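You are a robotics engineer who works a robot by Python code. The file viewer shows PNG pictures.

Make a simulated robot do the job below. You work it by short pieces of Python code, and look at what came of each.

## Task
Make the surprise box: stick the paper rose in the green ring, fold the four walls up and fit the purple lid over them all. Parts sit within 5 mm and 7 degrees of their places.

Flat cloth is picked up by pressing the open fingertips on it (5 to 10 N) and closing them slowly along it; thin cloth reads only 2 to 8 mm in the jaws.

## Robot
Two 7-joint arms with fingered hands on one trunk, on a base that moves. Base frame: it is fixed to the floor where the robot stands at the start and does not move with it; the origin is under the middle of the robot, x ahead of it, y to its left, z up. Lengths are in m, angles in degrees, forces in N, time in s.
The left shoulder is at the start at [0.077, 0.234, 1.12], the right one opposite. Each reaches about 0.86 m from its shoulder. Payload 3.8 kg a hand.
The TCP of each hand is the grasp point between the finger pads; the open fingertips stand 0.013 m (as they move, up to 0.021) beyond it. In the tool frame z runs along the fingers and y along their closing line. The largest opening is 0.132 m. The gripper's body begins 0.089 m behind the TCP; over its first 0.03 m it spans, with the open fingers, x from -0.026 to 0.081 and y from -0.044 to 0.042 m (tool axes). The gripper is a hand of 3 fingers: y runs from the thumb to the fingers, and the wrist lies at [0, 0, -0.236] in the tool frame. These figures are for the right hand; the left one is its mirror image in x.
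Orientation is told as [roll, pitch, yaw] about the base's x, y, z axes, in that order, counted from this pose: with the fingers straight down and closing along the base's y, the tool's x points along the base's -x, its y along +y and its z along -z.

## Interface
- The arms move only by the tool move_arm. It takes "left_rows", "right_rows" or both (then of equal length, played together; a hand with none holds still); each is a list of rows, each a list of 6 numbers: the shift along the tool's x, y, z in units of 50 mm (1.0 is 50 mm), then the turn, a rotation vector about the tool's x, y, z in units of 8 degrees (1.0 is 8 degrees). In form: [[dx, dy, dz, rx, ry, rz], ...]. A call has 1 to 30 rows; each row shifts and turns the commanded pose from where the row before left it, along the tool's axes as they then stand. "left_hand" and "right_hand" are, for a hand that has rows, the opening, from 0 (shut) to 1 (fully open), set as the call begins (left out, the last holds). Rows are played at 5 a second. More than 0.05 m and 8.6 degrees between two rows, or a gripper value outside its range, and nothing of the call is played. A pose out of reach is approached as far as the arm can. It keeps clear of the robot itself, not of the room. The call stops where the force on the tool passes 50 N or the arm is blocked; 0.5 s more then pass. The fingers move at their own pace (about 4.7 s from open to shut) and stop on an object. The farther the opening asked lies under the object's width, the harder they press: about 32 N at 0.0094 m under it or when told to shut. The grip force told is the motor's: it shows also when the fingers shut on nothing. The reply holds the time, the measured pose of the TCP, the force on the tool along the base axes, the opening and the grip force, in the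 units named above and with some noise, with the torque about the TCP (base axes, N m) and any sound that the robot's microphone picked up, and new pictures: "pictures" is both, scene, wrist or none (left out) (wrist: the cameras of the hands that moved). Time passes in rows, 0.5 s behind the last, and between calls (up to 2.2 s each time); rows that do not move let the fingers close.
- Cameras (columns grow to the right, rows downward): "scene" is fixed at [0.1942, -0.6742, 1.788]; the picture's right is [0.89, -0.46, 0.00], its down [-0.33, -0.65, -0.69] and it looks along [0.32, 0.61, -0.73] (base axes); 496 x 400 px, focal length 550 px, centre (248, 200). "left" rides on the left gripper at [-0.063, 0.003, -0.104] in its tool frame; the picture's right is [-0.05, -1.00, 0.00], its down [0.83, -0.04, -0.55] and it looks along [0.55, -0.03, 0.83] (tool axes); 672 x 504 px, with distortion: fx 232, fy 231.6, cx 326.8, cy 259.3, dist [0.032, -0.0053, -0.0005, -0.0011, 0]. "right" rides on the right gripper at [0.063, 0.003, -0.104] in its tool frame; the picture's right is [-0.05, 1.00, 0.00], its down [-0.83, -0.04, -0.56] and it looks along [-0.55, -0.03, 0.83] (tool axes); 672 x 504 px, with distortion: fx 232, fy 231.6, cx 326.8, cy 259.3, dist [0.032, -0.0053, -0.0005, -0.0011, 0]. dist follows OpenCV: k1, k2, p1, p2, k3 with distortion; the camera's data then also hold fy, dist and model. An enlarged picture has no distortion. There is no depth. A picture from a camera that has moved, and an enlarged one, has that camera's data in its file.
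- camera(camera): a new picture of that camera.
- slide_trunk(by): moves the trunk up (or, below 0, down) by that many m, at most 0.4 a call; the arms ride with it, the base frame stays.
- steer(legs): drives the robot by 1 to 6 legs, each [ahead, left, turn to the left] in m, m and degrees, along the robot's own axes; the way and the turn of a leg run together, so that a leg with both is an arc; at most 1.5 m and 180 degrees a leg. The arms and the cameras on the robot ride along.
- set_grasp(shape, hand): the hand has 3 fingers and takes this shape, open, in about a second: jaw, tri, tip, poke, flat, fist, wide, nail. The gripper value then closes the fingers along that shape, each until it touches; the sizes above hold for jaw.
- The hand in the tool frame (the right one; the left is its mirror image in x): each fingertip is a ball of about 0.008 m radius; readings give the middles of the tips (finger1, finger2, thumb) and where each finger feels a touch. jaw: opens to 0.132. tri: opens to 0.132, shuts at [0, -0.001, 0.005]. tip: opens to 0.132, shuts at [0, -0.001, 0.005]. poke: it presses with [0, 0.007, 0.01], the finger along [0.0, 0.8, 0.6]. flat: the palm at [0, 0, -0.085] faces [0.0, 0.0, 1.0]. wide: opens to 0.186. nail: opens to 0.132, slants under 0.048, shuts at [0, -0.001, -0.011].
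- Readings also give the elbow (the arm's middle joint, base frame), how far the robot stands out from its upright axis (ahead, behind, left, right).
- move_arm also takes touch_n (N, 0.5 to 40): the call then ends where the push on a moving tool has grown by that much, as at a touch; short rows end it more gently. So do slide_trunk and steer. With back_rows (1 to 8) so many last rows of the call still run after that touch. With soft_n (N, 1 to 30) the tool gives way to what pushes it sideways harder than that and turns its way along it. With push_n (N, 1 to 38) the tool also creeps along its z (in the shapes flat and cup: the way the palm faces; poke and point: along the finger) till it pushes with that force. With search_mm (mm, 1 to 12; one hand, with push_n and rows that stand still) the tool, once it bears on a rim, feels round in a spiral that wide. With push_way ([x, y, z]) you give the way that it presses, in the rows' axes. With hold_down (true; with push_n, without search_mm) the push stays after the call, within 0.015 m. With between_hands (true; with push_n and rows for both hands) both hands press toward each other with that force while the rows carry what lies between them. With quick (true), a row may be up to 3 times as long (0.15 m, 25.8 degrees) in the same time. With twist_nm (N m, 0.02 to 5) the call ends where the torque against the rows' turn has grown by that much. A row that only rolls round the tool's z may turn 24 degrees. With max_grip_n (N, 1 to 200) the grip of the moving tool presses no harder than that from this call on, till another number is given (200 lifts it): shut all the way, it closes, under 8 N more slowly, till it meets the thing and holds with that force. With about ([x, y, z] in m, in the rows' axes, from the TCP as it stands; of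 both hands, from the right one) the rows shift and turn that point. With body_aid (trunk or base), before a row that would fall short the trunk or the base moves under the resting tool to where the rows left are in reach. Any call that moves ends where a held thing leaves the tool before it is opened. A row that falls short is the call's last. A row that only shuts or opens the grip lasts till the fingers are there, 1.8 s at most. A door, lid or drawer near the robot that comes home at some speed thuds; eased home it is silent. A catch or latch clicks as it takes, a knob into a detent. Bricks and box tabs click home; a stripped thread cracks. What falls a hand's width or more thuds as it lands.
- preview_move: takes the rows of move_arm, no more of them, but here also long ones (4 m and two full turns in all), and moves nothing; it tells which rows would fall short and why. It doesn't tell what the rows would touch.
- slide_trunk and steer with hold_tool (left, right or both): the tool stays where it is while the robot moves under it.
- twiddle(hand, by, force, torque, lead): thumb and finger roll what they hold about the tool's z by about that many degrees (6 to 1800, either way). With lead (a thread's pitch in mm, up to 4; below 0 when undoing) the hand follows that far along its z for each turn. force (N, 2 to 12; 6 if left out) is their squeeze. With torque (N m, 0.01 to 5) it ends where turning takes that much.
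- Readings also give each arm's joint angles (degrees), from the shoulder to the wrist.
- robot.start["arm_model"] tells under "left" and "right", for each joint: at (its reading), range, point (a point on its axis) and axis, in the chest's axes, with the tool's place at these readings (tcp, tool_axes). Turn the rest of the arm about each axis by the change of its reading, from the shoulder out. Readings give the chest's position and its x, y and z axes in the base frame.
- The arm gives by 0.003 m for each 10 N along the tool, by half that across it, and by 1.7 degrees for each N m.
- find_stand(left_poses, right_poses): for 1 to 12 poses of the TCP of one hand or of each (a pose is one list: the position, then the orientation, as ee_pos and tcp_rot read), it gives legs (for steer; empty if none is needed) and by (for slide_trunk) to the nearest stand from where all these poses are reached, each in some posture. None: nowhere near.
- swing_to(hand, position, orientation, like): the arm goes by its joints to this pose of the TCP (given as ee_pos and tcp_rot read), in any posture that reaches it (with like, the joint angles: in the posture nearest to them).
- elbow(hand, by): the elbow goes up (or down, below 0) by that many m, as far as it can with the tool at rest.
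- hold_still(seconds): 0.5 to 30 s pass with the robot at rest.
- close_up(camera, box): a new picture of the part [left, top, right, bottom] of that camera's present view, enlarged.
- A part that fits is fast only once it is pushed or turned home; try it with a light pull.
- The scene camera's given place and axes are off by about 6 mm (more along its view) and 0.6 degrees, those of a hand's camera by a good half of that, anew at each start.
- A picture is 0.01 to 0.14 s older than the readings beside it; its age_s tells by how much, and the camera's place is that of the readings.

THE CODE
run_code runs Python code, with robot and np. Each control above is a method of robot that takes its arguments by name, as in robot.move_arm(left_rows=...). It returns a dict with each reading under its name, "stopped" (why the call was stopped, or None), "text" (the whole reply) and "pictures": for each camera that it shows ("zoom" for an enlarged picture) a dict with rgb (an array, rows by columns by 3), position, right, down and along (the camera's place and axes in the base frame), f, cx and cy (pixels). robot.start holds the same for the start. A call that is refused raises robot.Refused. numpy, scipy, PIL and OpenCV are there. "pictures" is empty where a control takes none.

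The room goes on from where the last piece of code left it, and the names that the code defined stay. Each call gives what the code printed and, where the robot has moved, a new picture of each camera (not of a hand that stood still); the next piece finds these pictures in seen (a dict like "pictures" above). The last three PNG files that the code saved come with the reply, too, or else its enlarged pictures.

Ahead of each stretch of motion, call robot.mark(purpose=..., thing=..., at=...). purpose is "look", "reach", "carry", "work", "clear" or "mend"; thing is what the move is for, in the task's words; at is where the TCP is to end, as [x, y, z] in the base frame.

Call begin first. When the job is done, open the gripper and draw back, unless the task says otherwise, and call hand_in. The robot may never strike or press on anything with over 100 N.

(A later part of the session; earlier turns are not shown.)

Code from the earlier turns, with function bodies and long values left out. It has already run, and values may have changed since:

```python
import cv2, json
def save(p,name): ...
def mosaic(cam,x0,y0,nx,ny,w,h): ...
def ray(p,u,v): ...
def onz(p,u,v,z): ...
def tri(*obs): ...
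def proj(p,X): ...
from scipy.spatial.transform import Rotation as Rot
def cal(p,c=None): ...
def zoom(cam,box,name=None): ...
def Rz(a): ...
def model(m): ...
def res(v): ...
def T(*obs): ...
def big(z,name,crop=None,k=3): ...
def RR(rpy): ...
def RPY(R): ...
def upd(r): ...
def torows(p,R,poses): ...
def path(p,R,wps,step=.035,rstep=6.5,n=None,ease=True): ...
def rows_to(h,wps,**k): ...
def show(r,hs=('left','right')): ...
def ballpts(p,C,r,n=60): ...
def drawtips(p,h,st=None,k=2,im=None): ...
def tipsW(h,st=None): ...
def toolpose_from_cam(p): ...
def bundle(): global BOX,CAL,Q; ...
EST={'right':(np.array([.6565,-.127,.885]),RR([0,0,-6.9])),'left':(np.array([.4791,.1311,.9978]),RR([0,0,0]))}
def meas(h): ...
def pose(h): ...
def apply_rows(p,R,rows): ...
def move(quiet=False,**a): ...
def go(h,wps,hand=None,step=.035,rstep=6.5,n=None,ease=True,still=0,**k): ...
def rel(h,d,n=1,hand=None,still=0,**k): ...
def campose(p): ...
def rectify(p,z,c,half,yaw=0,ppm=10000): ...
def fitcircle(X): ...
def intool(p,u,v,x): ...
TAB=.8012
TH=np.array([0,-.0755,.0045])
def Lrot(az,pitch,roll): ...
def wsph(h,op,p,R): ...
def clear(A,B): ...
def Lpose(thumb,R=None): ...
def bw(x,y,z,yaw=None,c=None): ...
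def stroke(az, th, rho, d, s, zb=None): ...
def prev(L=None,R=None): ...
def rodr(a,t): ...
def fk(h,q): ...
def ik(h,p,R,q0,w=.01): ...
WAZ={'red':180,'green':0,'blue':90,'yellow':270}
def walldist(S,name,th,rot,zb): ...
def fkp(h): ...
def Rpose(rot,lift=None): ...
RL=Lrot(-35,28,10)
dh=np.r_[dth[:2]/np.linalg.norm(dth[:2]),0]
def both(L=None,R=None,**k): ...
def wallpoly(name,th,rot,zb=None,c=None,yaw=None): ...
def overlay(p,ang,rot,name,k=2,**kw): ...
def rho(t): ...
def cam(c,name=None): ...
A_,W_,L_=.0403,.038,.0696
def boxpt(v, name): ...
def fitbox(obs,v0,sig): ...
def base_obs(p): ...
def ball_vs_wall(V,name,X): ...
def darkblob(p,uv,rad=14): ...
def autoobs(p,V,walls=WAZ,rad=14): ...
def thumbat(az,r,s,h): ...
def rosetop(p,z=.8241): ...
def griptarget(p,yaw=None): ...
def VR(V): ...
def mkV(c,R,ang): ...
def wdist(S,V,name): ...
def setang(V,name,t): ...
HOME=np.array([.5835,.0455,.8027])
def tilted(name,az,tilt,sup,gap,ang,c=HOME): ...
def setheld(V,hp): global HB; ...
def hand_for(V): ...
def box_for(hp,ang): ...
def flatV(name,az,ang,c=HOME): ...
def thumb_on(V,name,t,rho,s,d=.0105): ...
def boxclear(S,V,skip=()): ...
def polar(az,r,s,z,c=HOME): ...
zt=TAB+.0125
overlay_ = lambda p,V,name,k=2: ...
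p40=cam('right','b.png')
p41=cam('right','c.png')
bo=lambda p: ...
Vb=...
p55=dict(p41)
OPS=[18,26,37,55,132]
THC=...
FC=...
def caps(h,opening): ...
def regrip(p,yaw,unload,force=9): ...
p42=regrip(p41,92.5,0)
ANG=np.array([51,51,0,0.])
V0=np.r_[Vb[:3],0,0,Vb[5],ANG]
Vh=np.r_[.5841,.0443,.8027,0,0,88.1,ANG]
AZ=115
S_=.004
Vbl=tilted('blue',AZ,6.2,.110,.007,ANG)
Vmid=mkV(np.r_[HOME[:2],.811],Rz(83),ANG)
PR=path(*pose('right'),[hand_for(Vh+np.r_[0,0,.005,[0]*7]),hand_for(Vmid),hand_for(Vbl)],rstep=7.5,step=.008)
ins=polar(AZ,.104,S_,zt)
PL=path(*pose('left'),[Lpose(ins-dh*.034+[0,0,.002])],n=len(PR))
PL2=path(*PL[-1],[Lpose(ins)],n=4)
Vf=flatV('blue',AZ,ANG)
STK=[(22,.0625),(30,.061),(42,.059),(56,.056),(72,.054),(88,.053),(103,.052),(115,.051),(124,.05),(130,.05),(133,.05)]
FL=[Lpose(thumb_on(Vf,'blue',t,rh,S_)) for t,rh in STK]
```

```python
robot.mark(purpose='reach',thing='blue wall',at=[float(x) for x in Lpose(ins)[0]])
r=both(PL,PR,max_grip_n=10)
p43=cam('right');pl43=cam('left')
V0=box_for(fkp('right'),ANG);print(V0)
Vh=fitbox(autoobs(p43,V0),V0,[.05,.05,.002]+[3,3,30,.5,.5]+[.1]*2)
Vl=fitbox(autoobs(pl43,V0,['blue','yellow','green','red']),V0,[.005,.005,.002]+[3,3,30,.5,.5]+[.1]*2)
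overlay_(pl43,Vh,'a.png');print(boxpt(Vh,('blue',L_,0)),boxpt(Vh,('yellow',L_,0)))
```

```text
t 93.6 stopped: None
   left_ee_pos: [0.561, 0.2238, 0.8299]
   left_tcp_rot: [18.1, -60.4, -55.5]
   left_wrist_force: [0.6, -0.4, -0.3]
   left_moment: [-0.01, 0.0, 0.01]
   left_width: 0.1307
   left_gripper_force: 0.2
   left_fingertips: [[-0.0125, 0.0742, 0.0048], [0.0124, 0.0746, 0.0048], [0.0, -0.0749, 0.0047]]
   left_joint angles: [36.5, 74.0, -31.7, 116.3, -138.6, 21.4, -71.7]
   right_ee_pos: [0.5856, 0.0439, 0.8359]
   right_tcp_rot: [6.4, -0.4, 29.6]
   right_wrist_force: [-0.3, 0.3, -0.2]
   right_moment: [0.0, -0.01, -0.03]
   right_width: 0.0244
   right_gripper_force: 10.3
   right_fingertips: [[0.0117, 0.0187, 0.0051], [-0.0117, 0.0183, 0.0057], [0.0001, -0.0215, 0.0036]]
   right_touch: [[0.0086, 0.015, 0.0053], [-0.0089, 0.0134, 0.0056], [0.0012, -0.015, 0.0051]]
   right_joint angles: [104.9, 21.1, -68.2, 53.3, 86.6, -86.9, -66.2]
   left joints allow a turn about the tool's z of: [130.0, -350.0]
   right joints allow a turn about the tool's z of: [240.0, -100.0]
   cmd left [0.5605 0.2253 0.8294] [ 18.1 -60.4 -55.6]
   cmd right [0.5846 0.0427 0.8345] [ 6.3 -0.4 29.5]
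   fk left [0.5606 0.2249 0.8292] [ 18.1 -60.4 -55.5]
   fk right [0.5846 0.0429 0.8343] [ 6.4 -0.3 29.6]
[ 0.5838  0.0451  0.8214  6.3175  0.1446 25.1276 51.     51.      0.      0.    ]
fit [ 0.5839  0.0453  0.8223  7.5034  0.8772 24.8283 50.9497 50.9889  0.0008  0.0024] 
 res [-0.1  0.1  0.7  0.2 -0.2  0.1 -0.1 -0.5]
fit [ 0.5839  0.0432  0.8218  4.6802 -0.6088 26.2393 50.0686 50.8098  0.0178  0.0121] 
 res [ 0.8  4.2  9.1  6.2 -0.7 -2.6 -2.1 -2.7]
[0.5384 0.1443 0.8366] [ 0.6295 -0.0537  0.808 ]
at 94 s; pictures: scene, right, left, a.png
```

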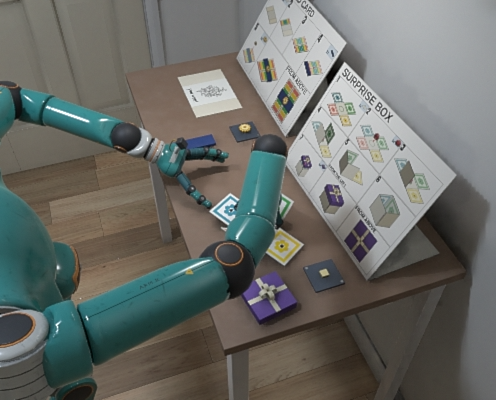

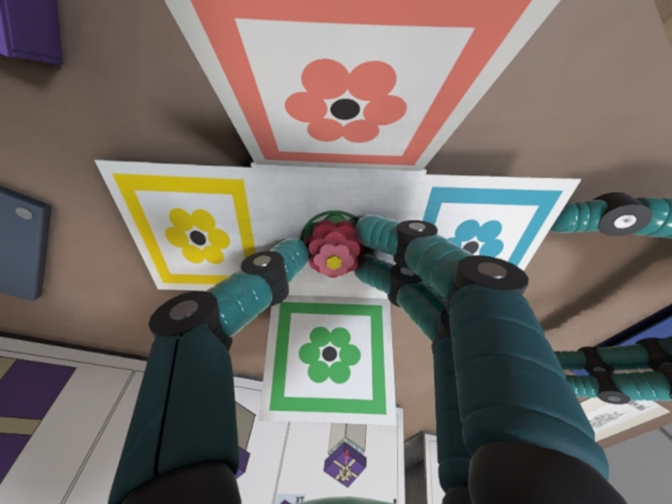

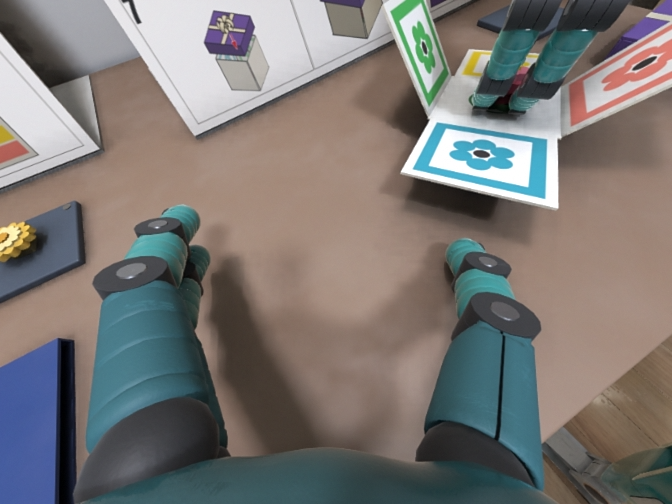

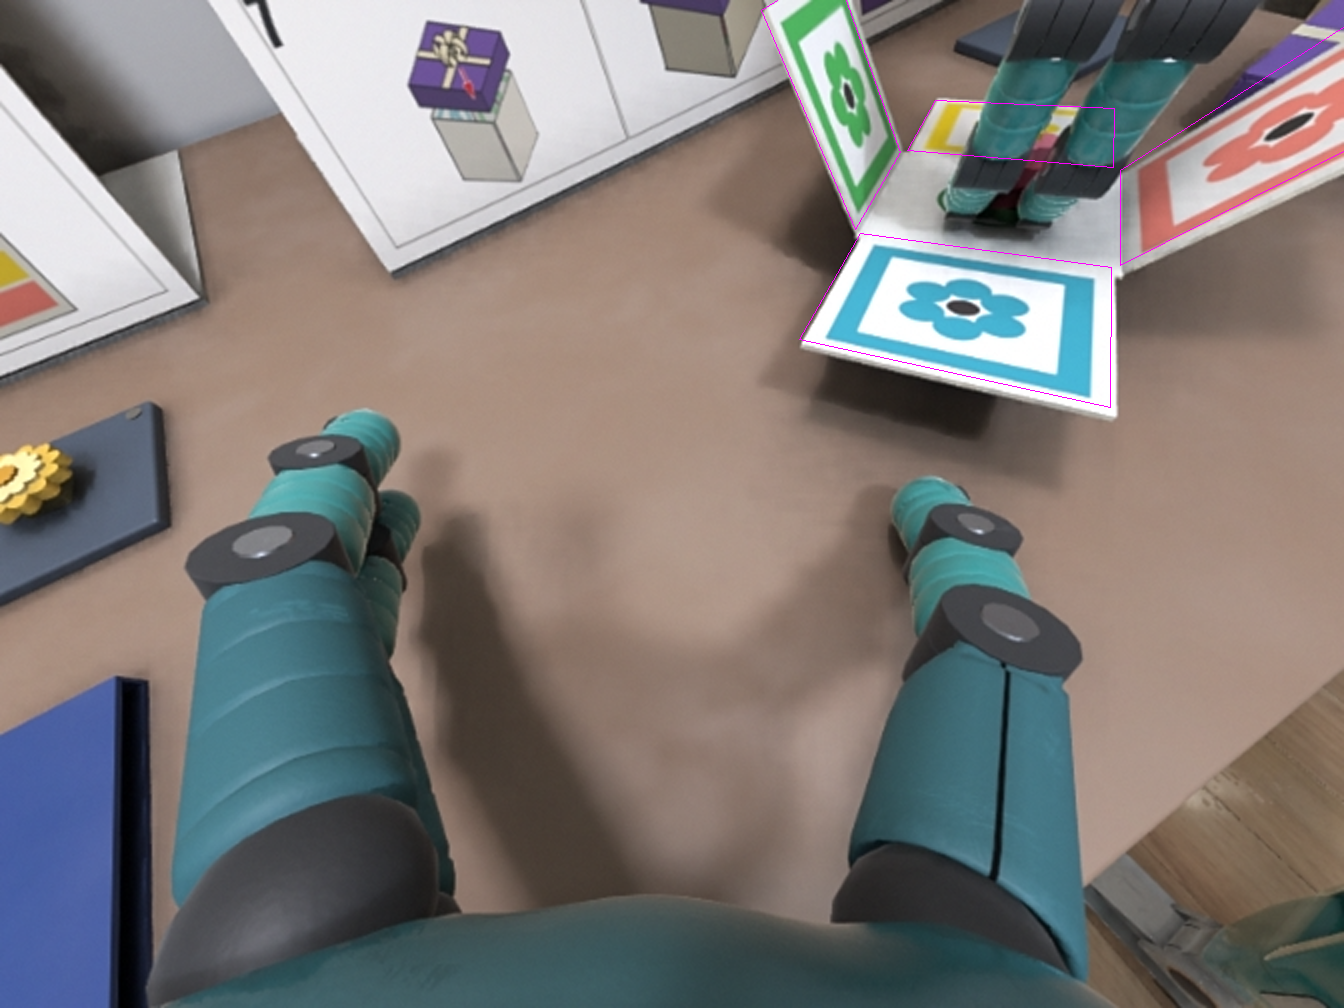

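```python
Vh2=Vh.copy();Vh2[2]-=.0008;Vh2[3]=7.3;Vh2[4]=.4;setheld(Vh2,pose('right'))
cg=np.array([.5836,.0457,.8027])
ins=polar(AZ,.1035,S_,zt,cg)
r=both(path(*pose('left'),[Lpose(ins)],n=4),quiet=True)
Vset=tilted('blue',AZ,6.3,.110,.0008,ANG)
r=both(R=path(*pose('right'),[hand_for(Vset)],n=2),quiet=True)
u=Rz(AZ)@[1.,0,0];hold=np.r_[(cg-u*.028)[:2],.8172]
robot.mark(purpose='work',thing='box base (hold down)',at=[float(x) for x in hold])
hp=pose('right');Rt=Rot.from_rotvec(np.cross(u,[0,0,1.])*np.radians(5)).as_matrix()
W=path(*hp,[(hp[0]+[0,0,.002],Rt@RR([0,0,45])),(hp[0]+[0,0,.002],Rt@RR([0,0,105])),(hold+[0,0,.011],RR([0,0,AZ])),(hold-[0,0,.0045],RR([0,0,AZ]))],rstep=8,step=.008)
print(len(W),[round(1000*boxclear(wsph('right',44,*q),Vset,['blue','yellow'])) for q in W])
r=both(R=[hp]*4+W,right_hand=.335)
p44=cam('right');pl44=cam('left')
V0=flatV('blue',AZ,[51,51,20,0],cg)
Vh=fitbox(autoobs(p44,V0),V0,[.05,.05,.001]+[1,1,30,.5,.5,10,.1])
overlay_(pl44,Vh,'a.png');print(ball_vs_wall(Vh,'blue',fkp('left')[0]+RL@TH))
```

```text
fk left [0.5822 0.1966 0.8269] [ 18.3 -60.5 -55.7]
   fk right [0.5844 0.0429 0.8281] [ 5.4 -0.9 29.5]
19 [17, 15, 14, 11, 9, 8, 6, 5, 4, 4, 4, 5, 6, 6, 5, 4, 1, -1, -2]
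t 101.5 stopped: None
   right_ee_pos: [0.5948, 0.0205, 0.8162]
   right_tcp_rot: [0.1, 0.0, 114.8]
   right_wrist_force: [0.3, -1.0, 6.3]
   right_moment: [-0.09, 0.03, 0.0]
   right_width: 0.0439
   right_gripper_force: 0.0
   right_fingertips: [[0.0126, 0.0303, 0.0052], [-0.0117, 0.0282, 0.0046], [-0.0001, -0.0312, 0.0035]]
   right_touch: [[0.0115, 0.0297, 0.0137], [-0.0125, 0.0287, 0.0143], [-0.0003, -0.0334, 0.0146]]
   right_joint angles: [105.3, 21.1, -73.0, 53.0, 84.0, -86.3, -150.9]
   right joints allow a turn about the tool's z of: [320.0, -20.0]
   cmd right [0.5954 0.0203 0.8127] [  0.   0. 115.]
   fk right [0.5943 0.02   0.8151] [  0.2   0.1 114.8]
fit [ 0.5844  0.0462  0.8027 -0.0128  0.0001 23.8872 51.     51.     19.5445  0.    ] 
 res [ 0.  0. -0. -0.]
[62.0334  6.9245 11.7667]
at 102 s; pictures: scene, right, left, a.png
```

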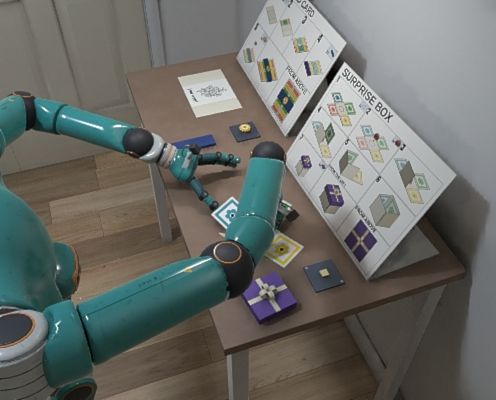

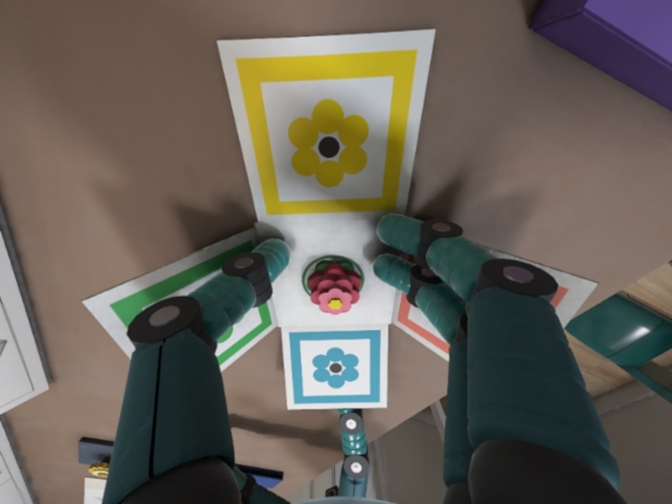

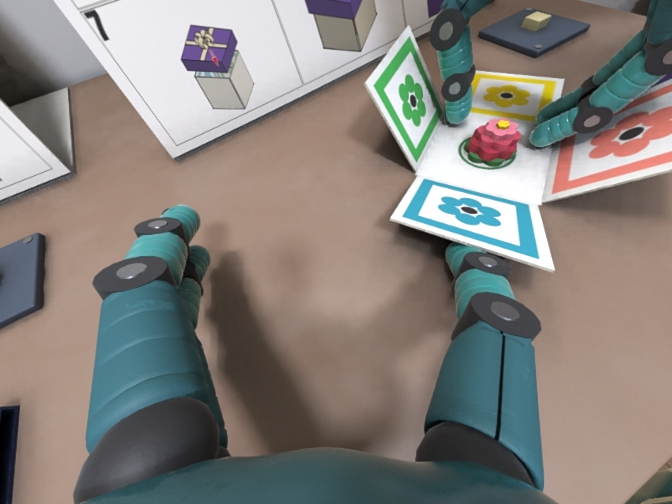

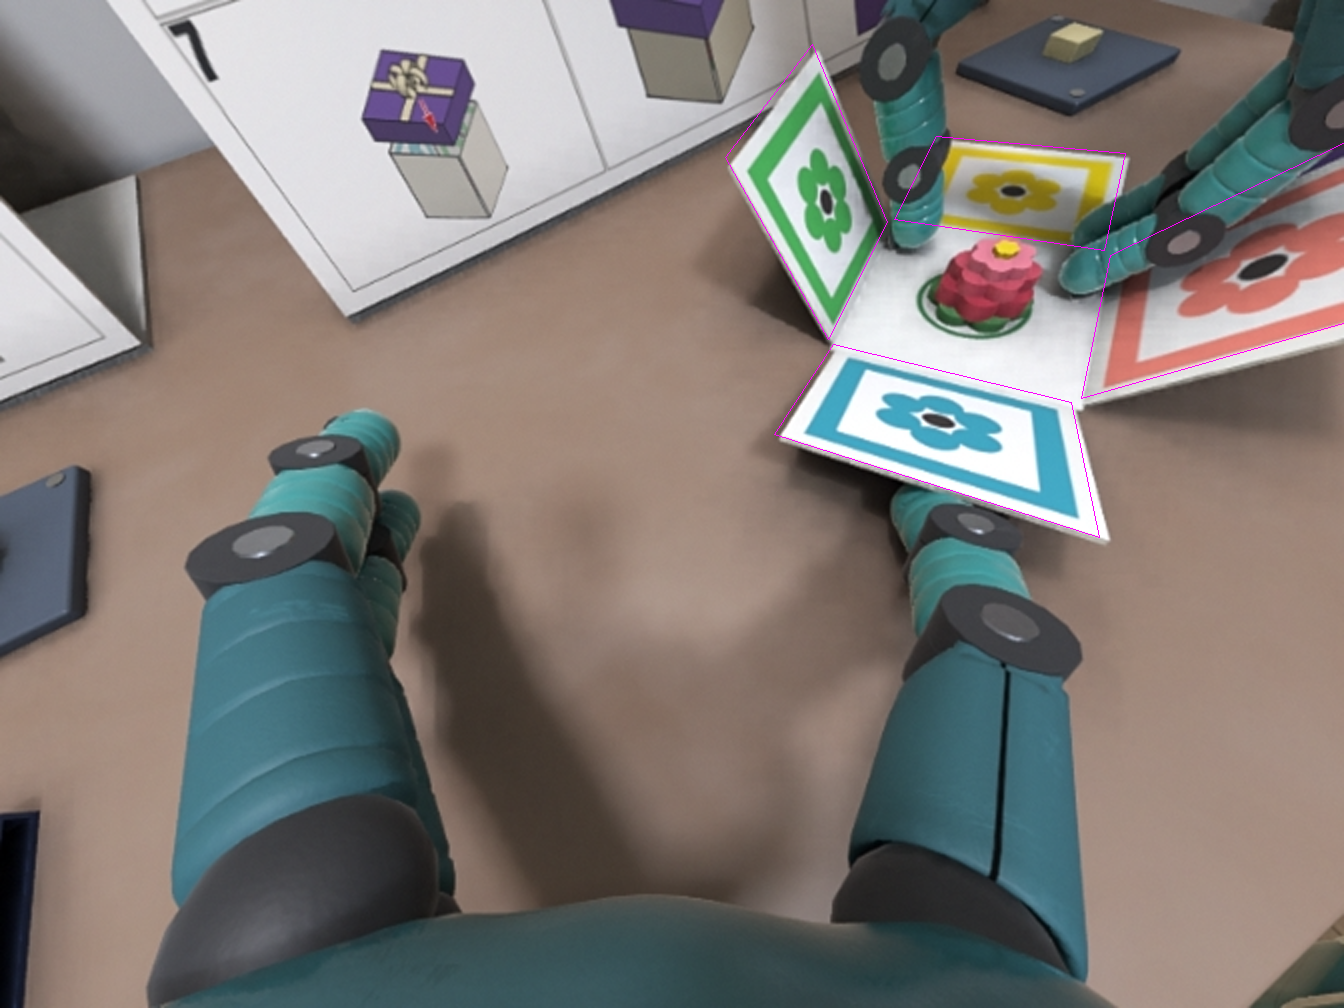

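```python
zrose=zoom('right',[290,235,380,325],'c.png')
Vf=flatV('blue',114,ANG,np.array([.584,.0462,.8027]));S_=.006
STK=[(23,.062),(31,.061),(42,.059),(56,.056),(72,.054),(88,.053),(101,.052)]
FL=[Lpose(thumb_on(Vf,'blue',t,rh,S_)) for t,rh in STK]
F2=[Lpose(thumb_on(Vf,'blue',t,rh,S_)) for t,rh in [(107,.0515),(113,.051),(119,.0505),(124,.05),(128,.05),(130,.05)]]
robot.mark(purpose='work',thing='blue wall',at=[float(x) for x in F2[-1][0]])
hp=pose('right')
r=both(FL,[(hp[0]-[0,0,.001],hp[1])],quiet=True)
r=both(F2+[F2[-1]]*3,touch_n=2.5)
p45=cam('right','a.png')
```

```text
fk left [0.6064 0.1403 0.8692] [ 18.2 -60.4 -55.5]
   fk right [0.5943 0.02   0.8161] [  0.4   0.1 114.8]
t 106.2 stopped: None
   left_ee_pos: [0.6152, 0.1179, 0.8617]
   left_tcp_rot: [18.1, -60.5, -55.5]
   left_wrist_force: [-1.1, 1.0, 0.4]
   left_mean force: [0.03, 0.28, 0.17]
   left_moment: [0.01, 0.02, -0.04]
   left_width: 0.1319
   left_gripper_force: 0.0
   left_fingertips: [[-0.0125, 0.0742, 0.0048], [0.0124, 0.0746, 0.0048], [0.0, -0.0749, 0.0047]]
   left_touch: [-, -, [0.0049, -0.0843, 0.011]]
   left_joint angles: [54.9, 57.1, -37.2, 111.6, -143.8, 39.3, -69.2]
   left joints allow a turn about the tool's z of: [140.0, -270.0]
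   cmd left [0.6164 0.1182 0.8614] [ 18.1 -60.4 -55.6]
   fk left [0.6166 0.1179 0.8624] [ 18.1 -60.5 -55.5]
at 106 s; pictures: scene, left, c.png, a.png
```

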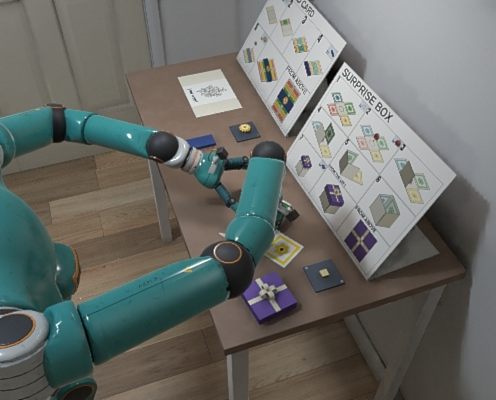

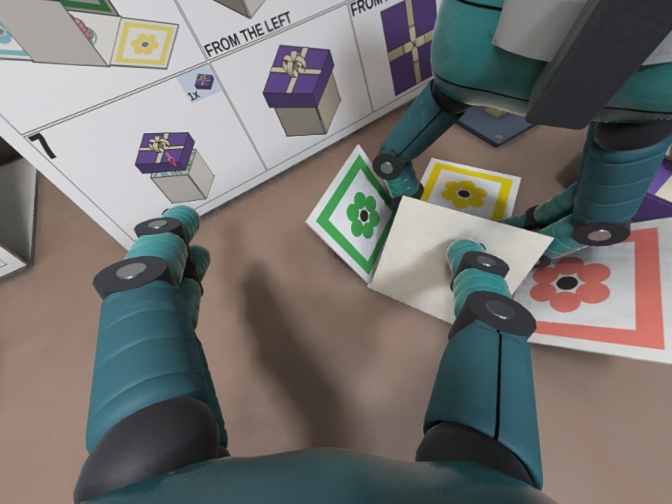

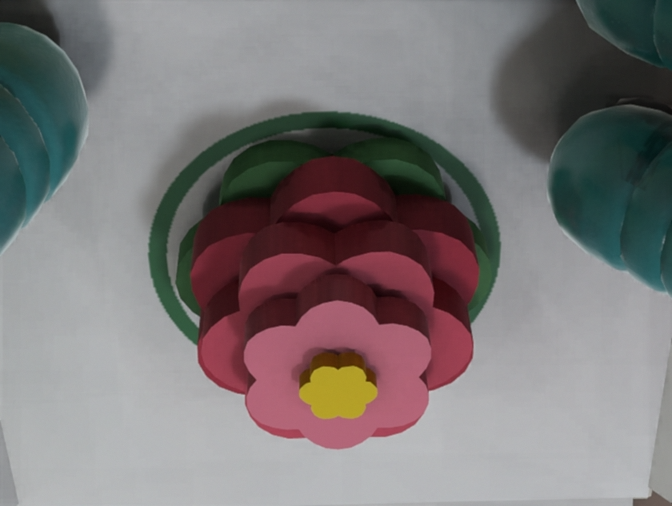

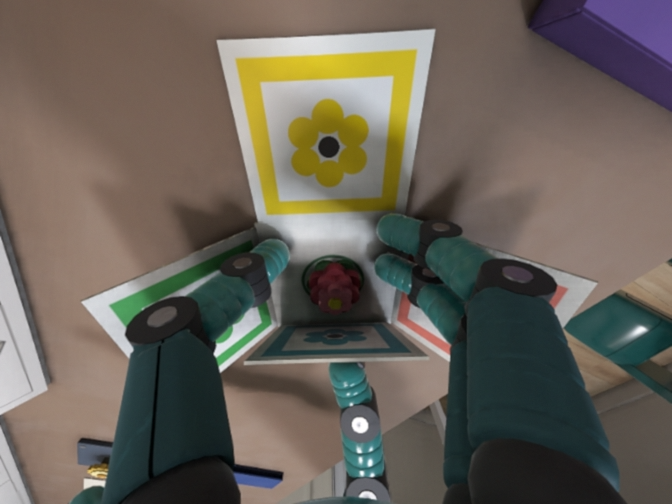

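```python
BK=[Lpose(thumb_on(Vf,'blue',t,rh,S_)) for t,rh in [(126,.05),(116,.051),(102,.053),(86,.055),(70,.058),(57,.062)]]
BK+=path(*BK[-1],[Lpose(polar(123,.112,0,.842)),Lpose(polar(138,.142,0,.822))],n=5)
robot.mark(purpose='clear',thing='blue wall',at=[float(x) for x in BK[-1][0]])
r=both(BK,quiet=True)
p46=cam('right','a.png')
bo=lambda p:[(p,('yellow',L_/2,0),329,147),(p,('yellow',L_,W_),217,41),(p,('yellow',L_,-W_),435,29)]
Va=fitbox(bo(p45)+[(p45,('blue',L_,-W_),244,361),(p45,('blue',L_,W_),428,356)],setang(Vf,'blue',130),[.05,.05,.001]+[.3,.3,30,5,5,30,.1])
for a0 in (50,60,70):
    o=autoobs(p46,setang(Va,'blue',a0),['blue'],8)
    if o: Vb=fitbox(bo(p46)+o,setang(Va,'blue',a0),[.05,.05,.001]+[.3,.3,30,5,5,30,.1]);break
```

```text
fk left [0.5226 0.1984 0.8364] [ 18.1 -60.4 -55.5]
fit [  0.5849   0.0462   0.8029  -0.0857   0.0704  23.9091  51.      51.     128.3353   0.005 ] 
 res [-0.7 -0.   0.1 -0.4 -0.1  0.4  0.3 -0.4  0.5  0.4]
fit [ 0.5845  0.0461  0.8031 -0.1141  0.1593 23.8623 51.     51.     49.587   0.007 ] 
 res [-0.7  0.   0.1 -0.4  0.1  0.4  0.7 -0. ]
at 109 s; pictures: scene, left, a.png
```

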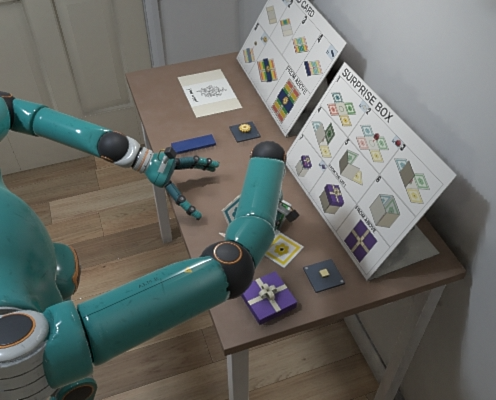

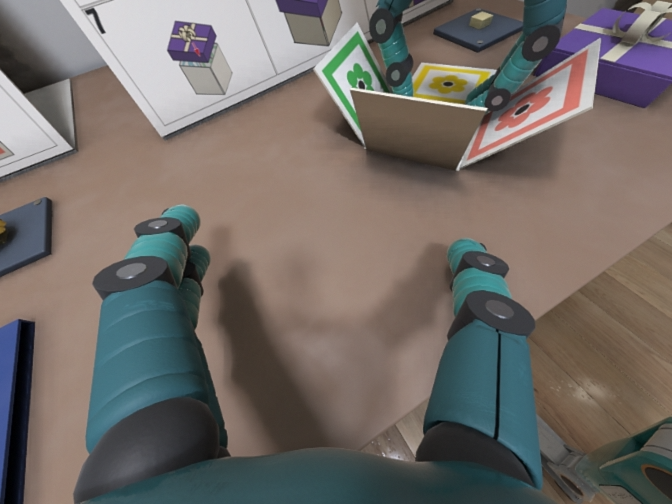

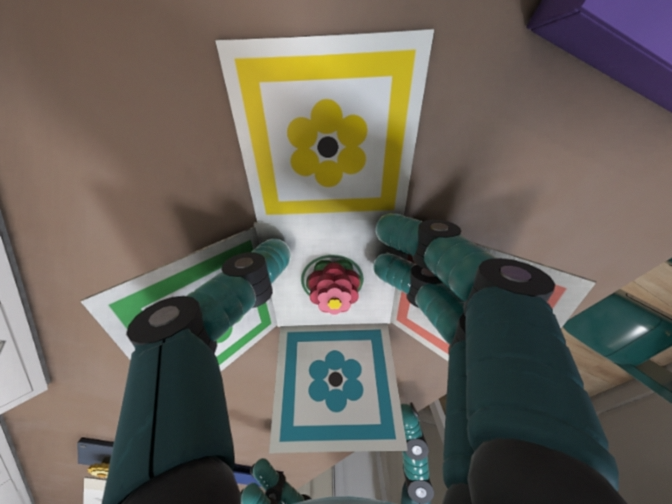

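```python
Vb=fitbox(bo(p46)+[(p46,('blue',L_,-W_),270,451),(p46,('blue',L_,W_),407,451),(p46,('green',L_,-W_),82,302),(p46,('red',L_,W_),595,283)],setang(Va,'blue',60),[.05,.05,.001]+[.3,.3,30,15,15,30,.1])
pl46=dict(seen['left'],cam='left')
Vc=fitbox([(pl46,('blue',L_,-W_),351,90),(pl46,('blue',L_,W_),487,108),(pl46,('red',L_,-W_),593,106),(pl46,('red',L_,W_),599,40),(pl46,('green',L_,W_),314,68),(pl46,('green',L_,-W_),357,22),(pl46,(A_,A_),365,148),(pl46,(-A_,A_),459,168)],Vb,[.005,.005,.001]+[.3,.3,3,15,15,30,.1])
```

```text
fit [ 0.5847  0.0461  0.8025 -0.2369 -0.0157 23.7914 49.5294 51.4619 64.5163  0.0343] 
 res [-1.  -0.3  0.3 -0.6 -0.9  1.1 -0.6  1.1 -0.1 -2.4  0.4 -0.2  1.6  0.5]
fit [ 0.5832  0.0438  0.802  -0.0599  0.2184 24.5432 47.253  51.8765 63.2698  0.0343] 
 res [-0.  -0.6  0.   0.5 -0.   1.  -0.1 -1.   1.2 -0.3 -1.   0.3 -0.7 -0.6  0.4  0.2]
at 109 s; pictures: none, as the robot has not moved
```

```python
EST['right']=(np.array([.5943,.020,.8117]),RR([0,0,114.8]))
print(rosetop(p46),griptarget(p46,114)[0])
p47=regrip(p46,114,0,force=10)
ANG=np.array([50,52,64,0.])
V0=np.r_[Vb[:3],0,0,Vb[5],ANG]
Vh=fitbox(autoobs(p47,V0,rad=25),V0,[.05,.05,.001]+[1,1,30,.5,.5,.5,.1]);print(campose(p47),fkp('right')[0],rosetop(p47))
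```

```text
[(array([334.0814, 303.    ]), array([0.5843, 0.0456, 0.8231]))] [0.5841 0.046  0.8161]
   fk right [0.5853 0.0466 0.8184] [  0.1   0.1 114.3]
[-0.2, 1.2, -0.4] None
t 111.4 stopped: None
   right_ee_pos: [0.5842, 0.0467, 0.8195]
   right_tcp_rot: [0.1, 0.0, 114.4]
   right_wrist_force: [0.2, 0.4, -0.3]
   right_mean force: [0.05, -0.04, 0.73]
   right_moment: [0.02, -0.01, 0.01]
   right_width: 0.0251
   right_gripper_force: 6.7
   right_fingertips: [[0.0121, 0.0229, 0.0051], [-0.0123, 0.0196, 0.006], [-0.0004, -0.022, 0.0036]]
   right_touch: [-, [-0.006, 0.0151, 0.0074], [0.0019, -0.0137, 0.0067]]
   right_joint angles: [107.0, 18.1, -74.3, 51.9, 85.1, -85.9, -148.2]
   right joints allow a turn about the tool's z of: [320.0, -20.0]
   cmd right [0.5841 0.046  0.8172] [  0.   0. 114.]
fit [ 0.5833  0.0451  0.8018  0.0248  0.0617 24.1875 50.     51.9641 64.0142 -0.0005] 
 res [ 0.1  0.1 -0.1  0.2  0.  -0.1]
(array([0.5835, 0.0462, 0.8177]), array([  0.0797,   0.116 , 114.296 ])) [0.5853 0.0473 0.8182] [(array([336.7833, 257.    ]), array([0.5828, 0.0441, 0.8231]))]
at 111 s; pictures: scene, right
```

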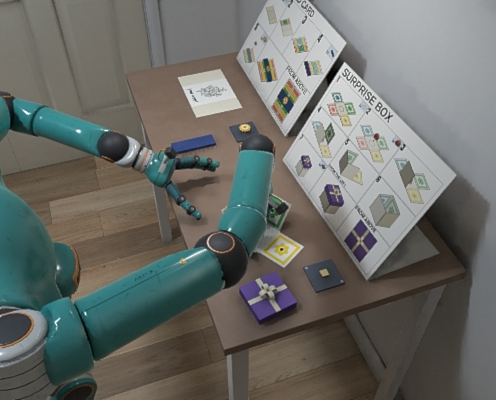

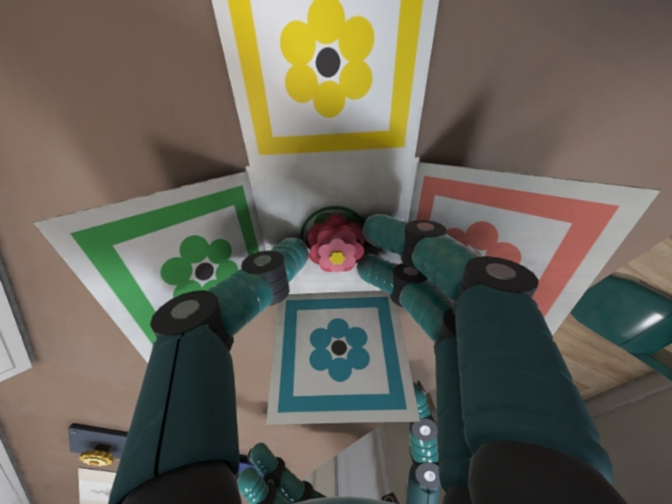

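```python
rr=robot.camera(camera='right');print(rr['text'])
zoom('right',[275,190,415,300],'a.png')
EST['right']=(np.array([.5845,.0467,.818]),RR([0,0,114.3]))
Vh=np.r_[.5838,.0453,.8027,0,0,24.2,ANG];setheld(Vh,pose('right'))
AZ=168;S_=-.013
Vy=tilted('yellow',AZ,9,.0415,.007,ANG)
Vmid=mkV(np.r_[HOME[:2],.816],Rz(-45),ANG)
PR=path(*pose('right'),[hand_for(Vh+np.r_[0,0,.007,[0]*7]),hand_for(Vmid),hand_for(Vy)],rstep=8,step=.006)
ins=polar(AZ,.104,S_,zt)
PL=path(*pose('left'),[Lpose(polar(145,.146,0,.818)),Lpose(ins-dh*.036+[0,0,.002])],n=len(PR))
PL2=path(*PL[-1],[Lpose(ins)],n=4)
print(len(PR),'tip h',boxpt(Vy,('yellow',L_,0))[2]-TAB-.0015)
print([round(1000*boxclear(wsph('left','open',*a),box_for(b,ANG))) for a,b in zip(PL+PL2,PR+[PR[-1]]*4)])
print([round(1000*(min(boxpt(box_for(b,ANG),(w,r_,s))[2] for w in WAZ for s in (-W_,W_) for r_ in (0,L_))-.8027)) for b in PR])
Vf=flatV('yellow',AZ,ANG)
STK=[(22,.0625),(30,.061),(42,.059),(56,.056),(72,.054),(88,.053),(102,.052),(112,.051),(118,.05),(120,.05)]
FL=[Lpose(thumb_on(Vf,'yellow',t,rh,S_)) for t,rh in STK]
u=Rz(AZ)@[1.,0,0]
hp=(np.r_[(HOME-u*.019)[:2],.8172],RR([0,0,AZ-180]));Sr=wsph('right',44,*hp)
print('hand',[round(1000*clear(wsph('left','open',*a),Sr)) for a in FL],'wall-right',[round(1000*wdist(Sr,setang(Vf,'yellow',t),'yellow').min()) for t in (115,120,125)],'others',round(1000*boxclear(Sr,Vf,['yellow'])))
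print(prev((PL+PL2)[1::2]+FL,(PR+[PR[-1]]*4)[1::2]+[hp]*len(FL)))
print('stroke: other walls',[round(1000*boxclear(wsph('left','open',*a),Vf,['yellow'])) for a in FL],max(np.linalg.norm(r_[3:]) for r_ in torows(*pose('right'),PR))*8)
```

```text
taken
23 tip h 0.030684178007090834
[66, 68, 69, 69, 71, 67, 64, 62, 63, 66, 69, 68, 66, 63, 63, 65, 57, 45, 33, 24, 19, 17, 19, 15, 10, 5, 2]
[3, 6, 7, 8, 9, 10, 11, 12, 12, 13, 13, 13, 13, 12, 11, 10, 9, 9, 8, 8, 8, 7, 7]
hand [80, 78, 69, 56, 43, 33, 29, 29, 26, 25] wall-right [8, 4, 0] others 4
['every row is in reach']
stroke: other walls [46, 45, 47, 49, 50, 48, 44, 39, 36, 35] 7.546062395222925
at 111 s; pictures: scene, a.png
```

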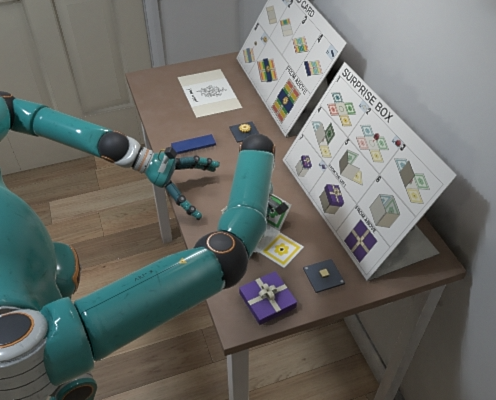

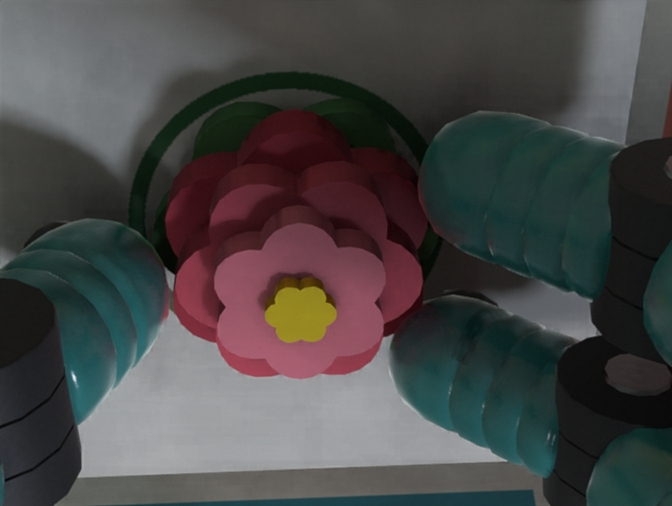

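```python
robot.mark(purpose='carry',thing='box (offer the yellow wall)',at=[float(x) for x in PR[-1][0]])
hp=pose('right')
r=both(R=[hp,hp,(hp[0]+[0,0,.003],hp[1]),(hp[0]+[0,0,.007],hp[1])],right_hand=0,max_grip_n=11)
p48=cam('right');V0=box_for(fkp('right'),ANG)
Vh=fitbox(autoobs(p48,V0,rad=25),V0,[.05,.05,.002]+[3,3,30,.5,.5,.5,.1])
```

```text
t 112.7 stopped: None
   right_ee_pos: [0.5844, 0.0457, 0.8246]
   right_tcp_rot: [0.1, 0.0, 114.4]
   right_wrist_force: [0.6, -0.2, 0.7]
   right_moment: [0.01, -0.01, -0.02]
   right_width: 0.0183
   right_gripper_force: 8.8
   right_fingertips: [[0.0119, 0.0198, 0.0053], [-0.0119, 0.0153, 0.0038], [0.0007, -0.0137, 0.0029]]
   right_touch: [[0.0071, 0.0172, 0.0129], [-0.0064, 0.0146, 0.0132], [0.0014, -0.008, 0.0073]]
   right_joint angles: [107.4, 18.4, -73.9, 52.3, 85.3, -86.6, -148.0]
   right joints allow a turn about the tool's z of: [320.0, -20.0]
   cmd right [0.5845 0.0467 0.825 ] [  0.    0.  114.3]
   fk right [0.5848 0.0471 0.8243] [  0.2   0.  114.4]
fit [ 0.5842  0.0443  0.8044 -0.2098 -1.328  24.6534 50.     51.9242 64.0324 -0.0008] 
 res [ 0.3  0.1 -0.3  0.4 -0.  -0.2]
at 113 s; pictures: scene, right
```

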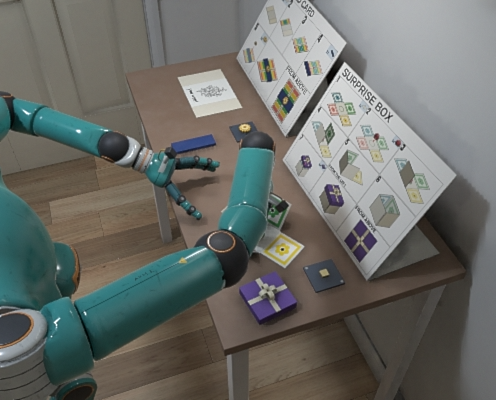

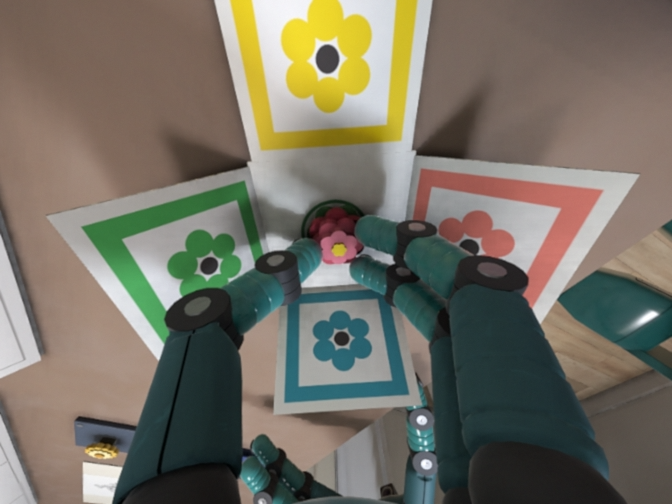

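```python
robot.mark(purpose='mend',thing='paper rose (grip)',at=[.5845,.0455,.8157])
hp=pose('right');dn=(hp[0]-[0,0,.002],hp[1])
r=both(R=[dn],quiet=True)
gt=np.array([.5842,.0452,.8166])
r=both(R=[dn]*4+path(*dn,[(gt,None)],n=3),right_hand=.25)
p=cam('right');print(rosetop(p),griptarget(p)[0])
```

```text
fk right [0.5853 0.0465 0.8248] [  0.1   0.1 114.4]
t 116.0 stopped: None
   right_ee_pos: [0.5851, 0.044, 0.8149]
   right_tcp_rot: [0.1, 0.0, 114.4]
   right_wrist_force: [0.0, -0.9, -1.2]
   right_moment: [0.0, 0.03, 0.03]
   right_width: 0.0338
   right_gripper_force: 0.1
   right_fingertips: [[0.0122, 0.0253, 0.0053], [-0.0118, 0.0247, 0.0051], [-0.0002, -0.0254, 0.004]]
   right_joint angles: [106.6, 18.4, -74.1, 52.3, 84.7, -85.9, -148.2]
   right joints allow a turn about the tool's z of: [320.0, -20.0]
   cmd right [0.5842 0.0452 0.8166] [  0.    0.  114.3]
   fk right [0.5855 0.0449 0.8161] [  0.1   0.1 114.4]
[(array([337.4154, 258.3385]), array([0.5831, 0.0424, 0.8231]))] [0.5855 0.0437 0.8161]
at 116 s; pictures: scene, right
```

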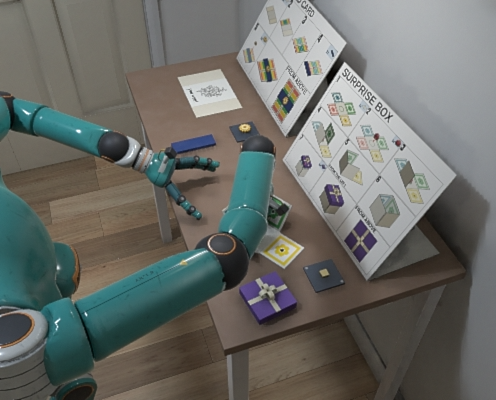

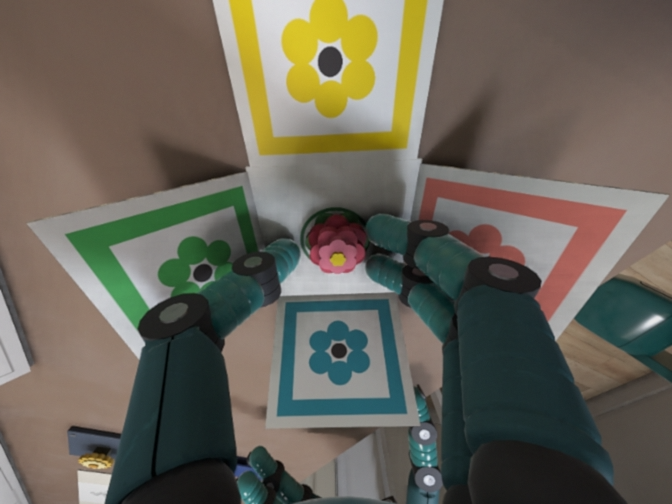

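```python
r=rel('right',[.0002,-.0012,-.0009],n=1,still=5,hand=0,max_grip_n=9)
EST['right']=(fkp('right')[0],RR([0,0,114.4]))
robot.mark(purpose='carry',thing='box (offer the yellow wall)',at=[float(x) for x in PR[-1][0]])
hp=pose('right')
r=both(R=[(hp[0]+[0,0,.003],hp[1]),(hp[0]+[0,0,.007],hp[1])])
p48=cam('right');V0=np.r_[.584,.043,.8097,0,0,24.3,ANG]
Vh=fitbox(autoobs(p48,V0,rad=25),V0,[.05,.05,.002]+[3,3,30,.5,.5,.5,.1]);print(campose(p48))
```

```text
t 117.7 stopped: None
   right_ee_pos: [0.5849, 0.0428, 0.8159]
   right_tcp_rot: [0.1, 0.0, 114.4]
   right_wrist_force: [-0.2, 0.0, 1.4]
   right_mean force: [0.16, 0.18, 1.56]
   right_moment: [-0.02, 0.07, 0.01]
   right_width: 0.0251
   right_gripper_force: 7.6
   right_fingertips: [[0.0116, 0.0201, 0.005], [-0.0118, 0.0194, 0.0052], [-0.0001, -0.022, 0.0044]]
   right_touch: [[0.0094, 0.0159, 0.0076], [-0.0081, 0.0142, 0.0059], [0.0005, -0.0142, 0.0045]]
   right_joint angles: [106.5, 18.5, -74.1, 52.2, 84.7, -85.9, -148.4]
   right joints allow a turn about the tool's z of: [320.0, -20.0]
   cmd right [0.5844 0.044  0.8157] [  0.    0.  114.3]
t 118.6 stopped: None
   right_ee_pos: [0.5877, 0.0444, 0.8226]
   right_tcp_rot: [0.1, 0.0, 114.4]
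   right_wrist_force: [-0.1, 0.0, -0.2]
   right_moment: [-0.06, 0.0, 0.04]
   right_width: 0.0262
   right_gripper_force: 8.9
   right_fingertips: [[0.0116, 0.0201, 0.005], [-0.0124, 0.0203, 0.0057], [0.0011, -0.0204, 0.0033]]
   right_touch: [[0.0081, 0.0149, 0.0051], [-0.0074, 0.0139, 0.0043], [0.0009, -0.0149, 0.0041]]
   right_joint angles: [107.1, 18.5, -73.7, 52.1, 84.9, -86.5, -148.5]
   right joints allow a turn about the tool's z of: [320.0, -20.0]
   cmd right [0.5861 0.0433 0.8223] [  0.    0.  114.4]
   fk right [0.5867 0.0448 0.8226] [  0.1   0.1 114.5]
fit [ 0.5862  0.0456  0.8023  0.1046  0.1979 23.6613 50.     51.9391 64.0249 -0.0006] 
 res [ 0.2  0.2 -0.2  0.4  0.  -0.2]
(array([0.5864, 0.045 , 0.8223]), array([  0.1545,   0.154 , 114.3244]))
at 119 s; pictures: scene, right
```

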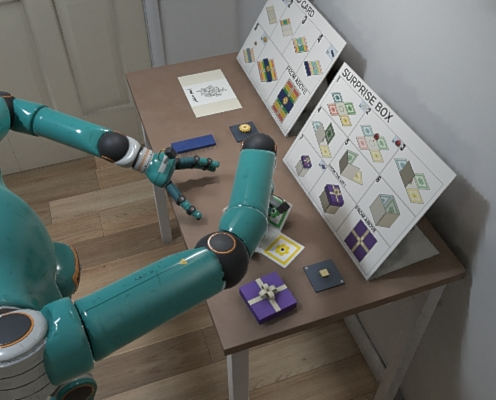

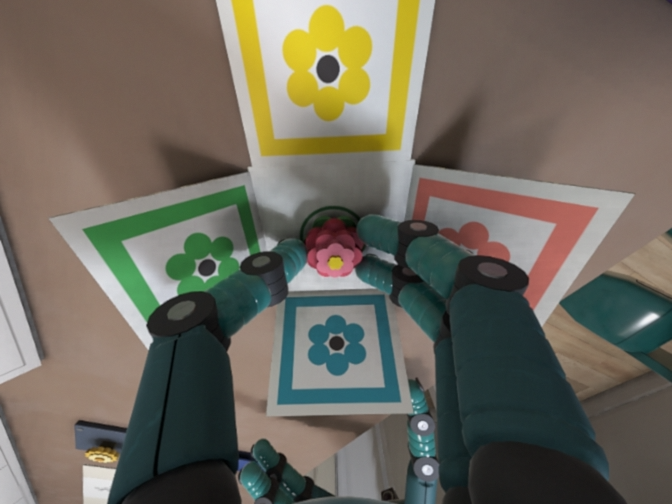

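```python
z49=zoom('right',[285,205,385,295],'a.png')
def rectify(p,z,c,half,yaw=0,ppm=10000):
    n=int(2*half*ppm);g=(np.arange(n)+.5)/ppm-half
    Xl,Yl=np.meshgrid(-g,-g,indexing='ij');R=Rz(yaw)
    W=np.stack([c[0]+R[0,0]*Xl+R[0,1]*Yl,c[1]+R[1,0]*Xl+R[1,1]*Yl,np.full_like(Xl,z)],-1)
    uv=proj(cal(p),W)
    im=cv2.remap(p['rgb'],(uv[0]-.5).astype(np.float32),(uv[1]-.5).astype(np.float32),cv2.INTER_CUBIC)
    cv2.line(im,(n//2,0),(n//2,n),(0,255,255),1);cv2.line(im,(0,n//2),(n,n//2),(0,255,255),1)
    return im
save(np.hstack([rectify(z49,.8027+.0195+.007,Vh,.025,Vh[5],12000),rectify(zrose,.8027+.0195,[.5847,.0461],.025,23.85,12000)]),'b.png')
```

```text
at 119 s; pictures: a.png, b.png
```

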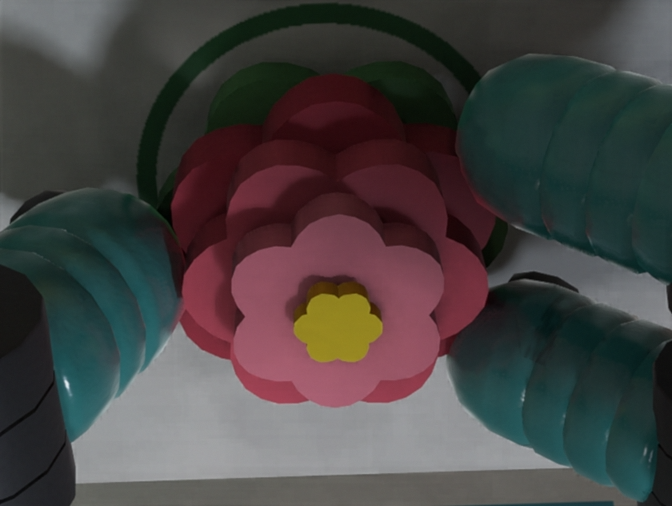

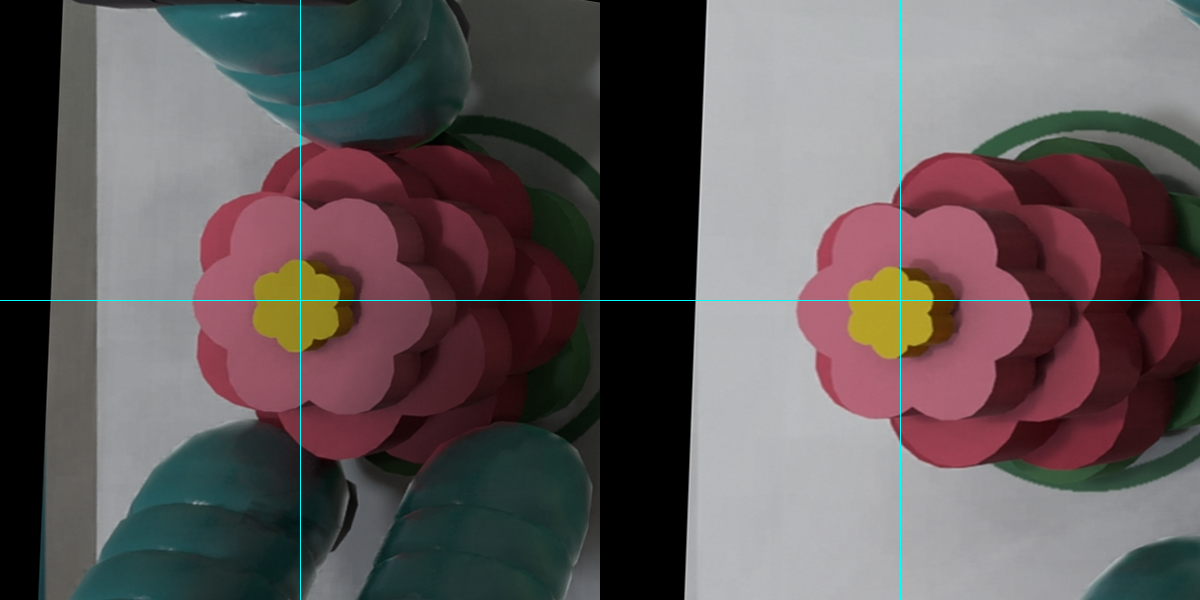

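```python
EST['right']=(np.array([.5866,.0448,.8225]),RR([0,0,114.4]))
hp=pose('right');t=hp[0]+Rz(23.7)@[.0004,.0007,0];t[2]=.8135
robot.mark(purpose='mend',thing='paper rose',at=[float(x) for x in t])
r=both(R=path(*hp,[(np.r_[t[:2],.831],RR([0,0,115])),(np.r_[t[:2],.82],None),(t,None)],step=.005))
hp=pose('right')
r=both(R=[hp]*3+[(hp[0]+[0,0,.004],hp[1]),(hp[0]+[0,0,.012],hp[1]),(hp[0]+[0,0,.02],hp[1])],right_hand=.26)
p50=cam('right');z50=zoom('right',[285,185,385,275],'a.png')
V0=np.r_[Vh[:2],.8027,0,0,Vh[5],ANG]
Vh=fitbox(autoobs(p50,V0,rad=25),V0,[.05,.05,.0005]+[.3,.3,30,.5,.5,.5,.1]);print(campose(p50),rosetop(p50))
```

```text
t 120.3 stopped: None
   right_ee_pos: [0.5851, 0.0451, 0.8161]
   right_tcp_rot: [0.1, 0.1, 114.9]
   right_wrist_force: [-0.3, -0.4, 4.0]
   right_moment: [-0.08, 0.06, -0.01]
   right_width: 0.0263
   right_gripper_force: 9.7
   right_fingertips: [[0.0116, 0.0201, 0.005], [-0.0122, 0.0197, 0.0046], [-0.0002, -0.0225, 0.004]]
   right_touch: [[0.0083, 0.0172, 0.0094], [-0.0075, 0.0143, 0.005], [0.0014, -0.0151, 0.0037]]
   right_joint angles: [106.4, 18.0, -73.6, 51.6, 84.2, -86.0, -149.1]
   right joints allow a turn about the tool's z of: [320.0, -20.0]
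   cmd right [0.5867 0.0456 0.8135] [  0.   0. 115.]
   fk right [0.5864 0.0456 0.8155] [ -0.    0.1 114.9]
t 122.9 stopped: None
   right_ee_pos: [0.5848, 0.0439, 0.834]
   right_tcp_rot: [0.0, 0.0, 114.9]
   right_wrist_force: [0.7, -0.1, -0.3]
   right_moment: [-0.01, -0.02, -0.03]
   right_width: 0.034
   right_gripper_force: 0.1
   right_fingertips: [[0.0117, 0.0249, 0.0051], [-0.0122, 0.0248, 0.0051], [0.0005, -0.026, 0.0043]]
   right_joint angles: [107.6, 18.9, -72.6, 52.9, 84.7, -87.7, -148.5]
   right joints allow a turn about the tool's z of: [320.0, -20.0]
   cmd right [0.5867 0.0456 0.8335] [  0.   0. 115.]
   fk right [0.5859 0.0457 0.8332] [ -0.    0.  114.9]
fit [ 0.5851  0.0456  0.8031  0.0257 -0.0412 23.5609 50.     51.9391 63.9636  0.0004] 
 res [ 0.4 -0.1 -0.3 -0.4 -0.1  0.2]
(array([0.5844, 0.046 , 0.8344]), array([  0.0542,   0.0862, 114.8113])) [(array([332.871 , 244.2473]), array([0.5842, 0.0467, 0.8231]))]
at 123 s; pictures: scene, right, a.png
```

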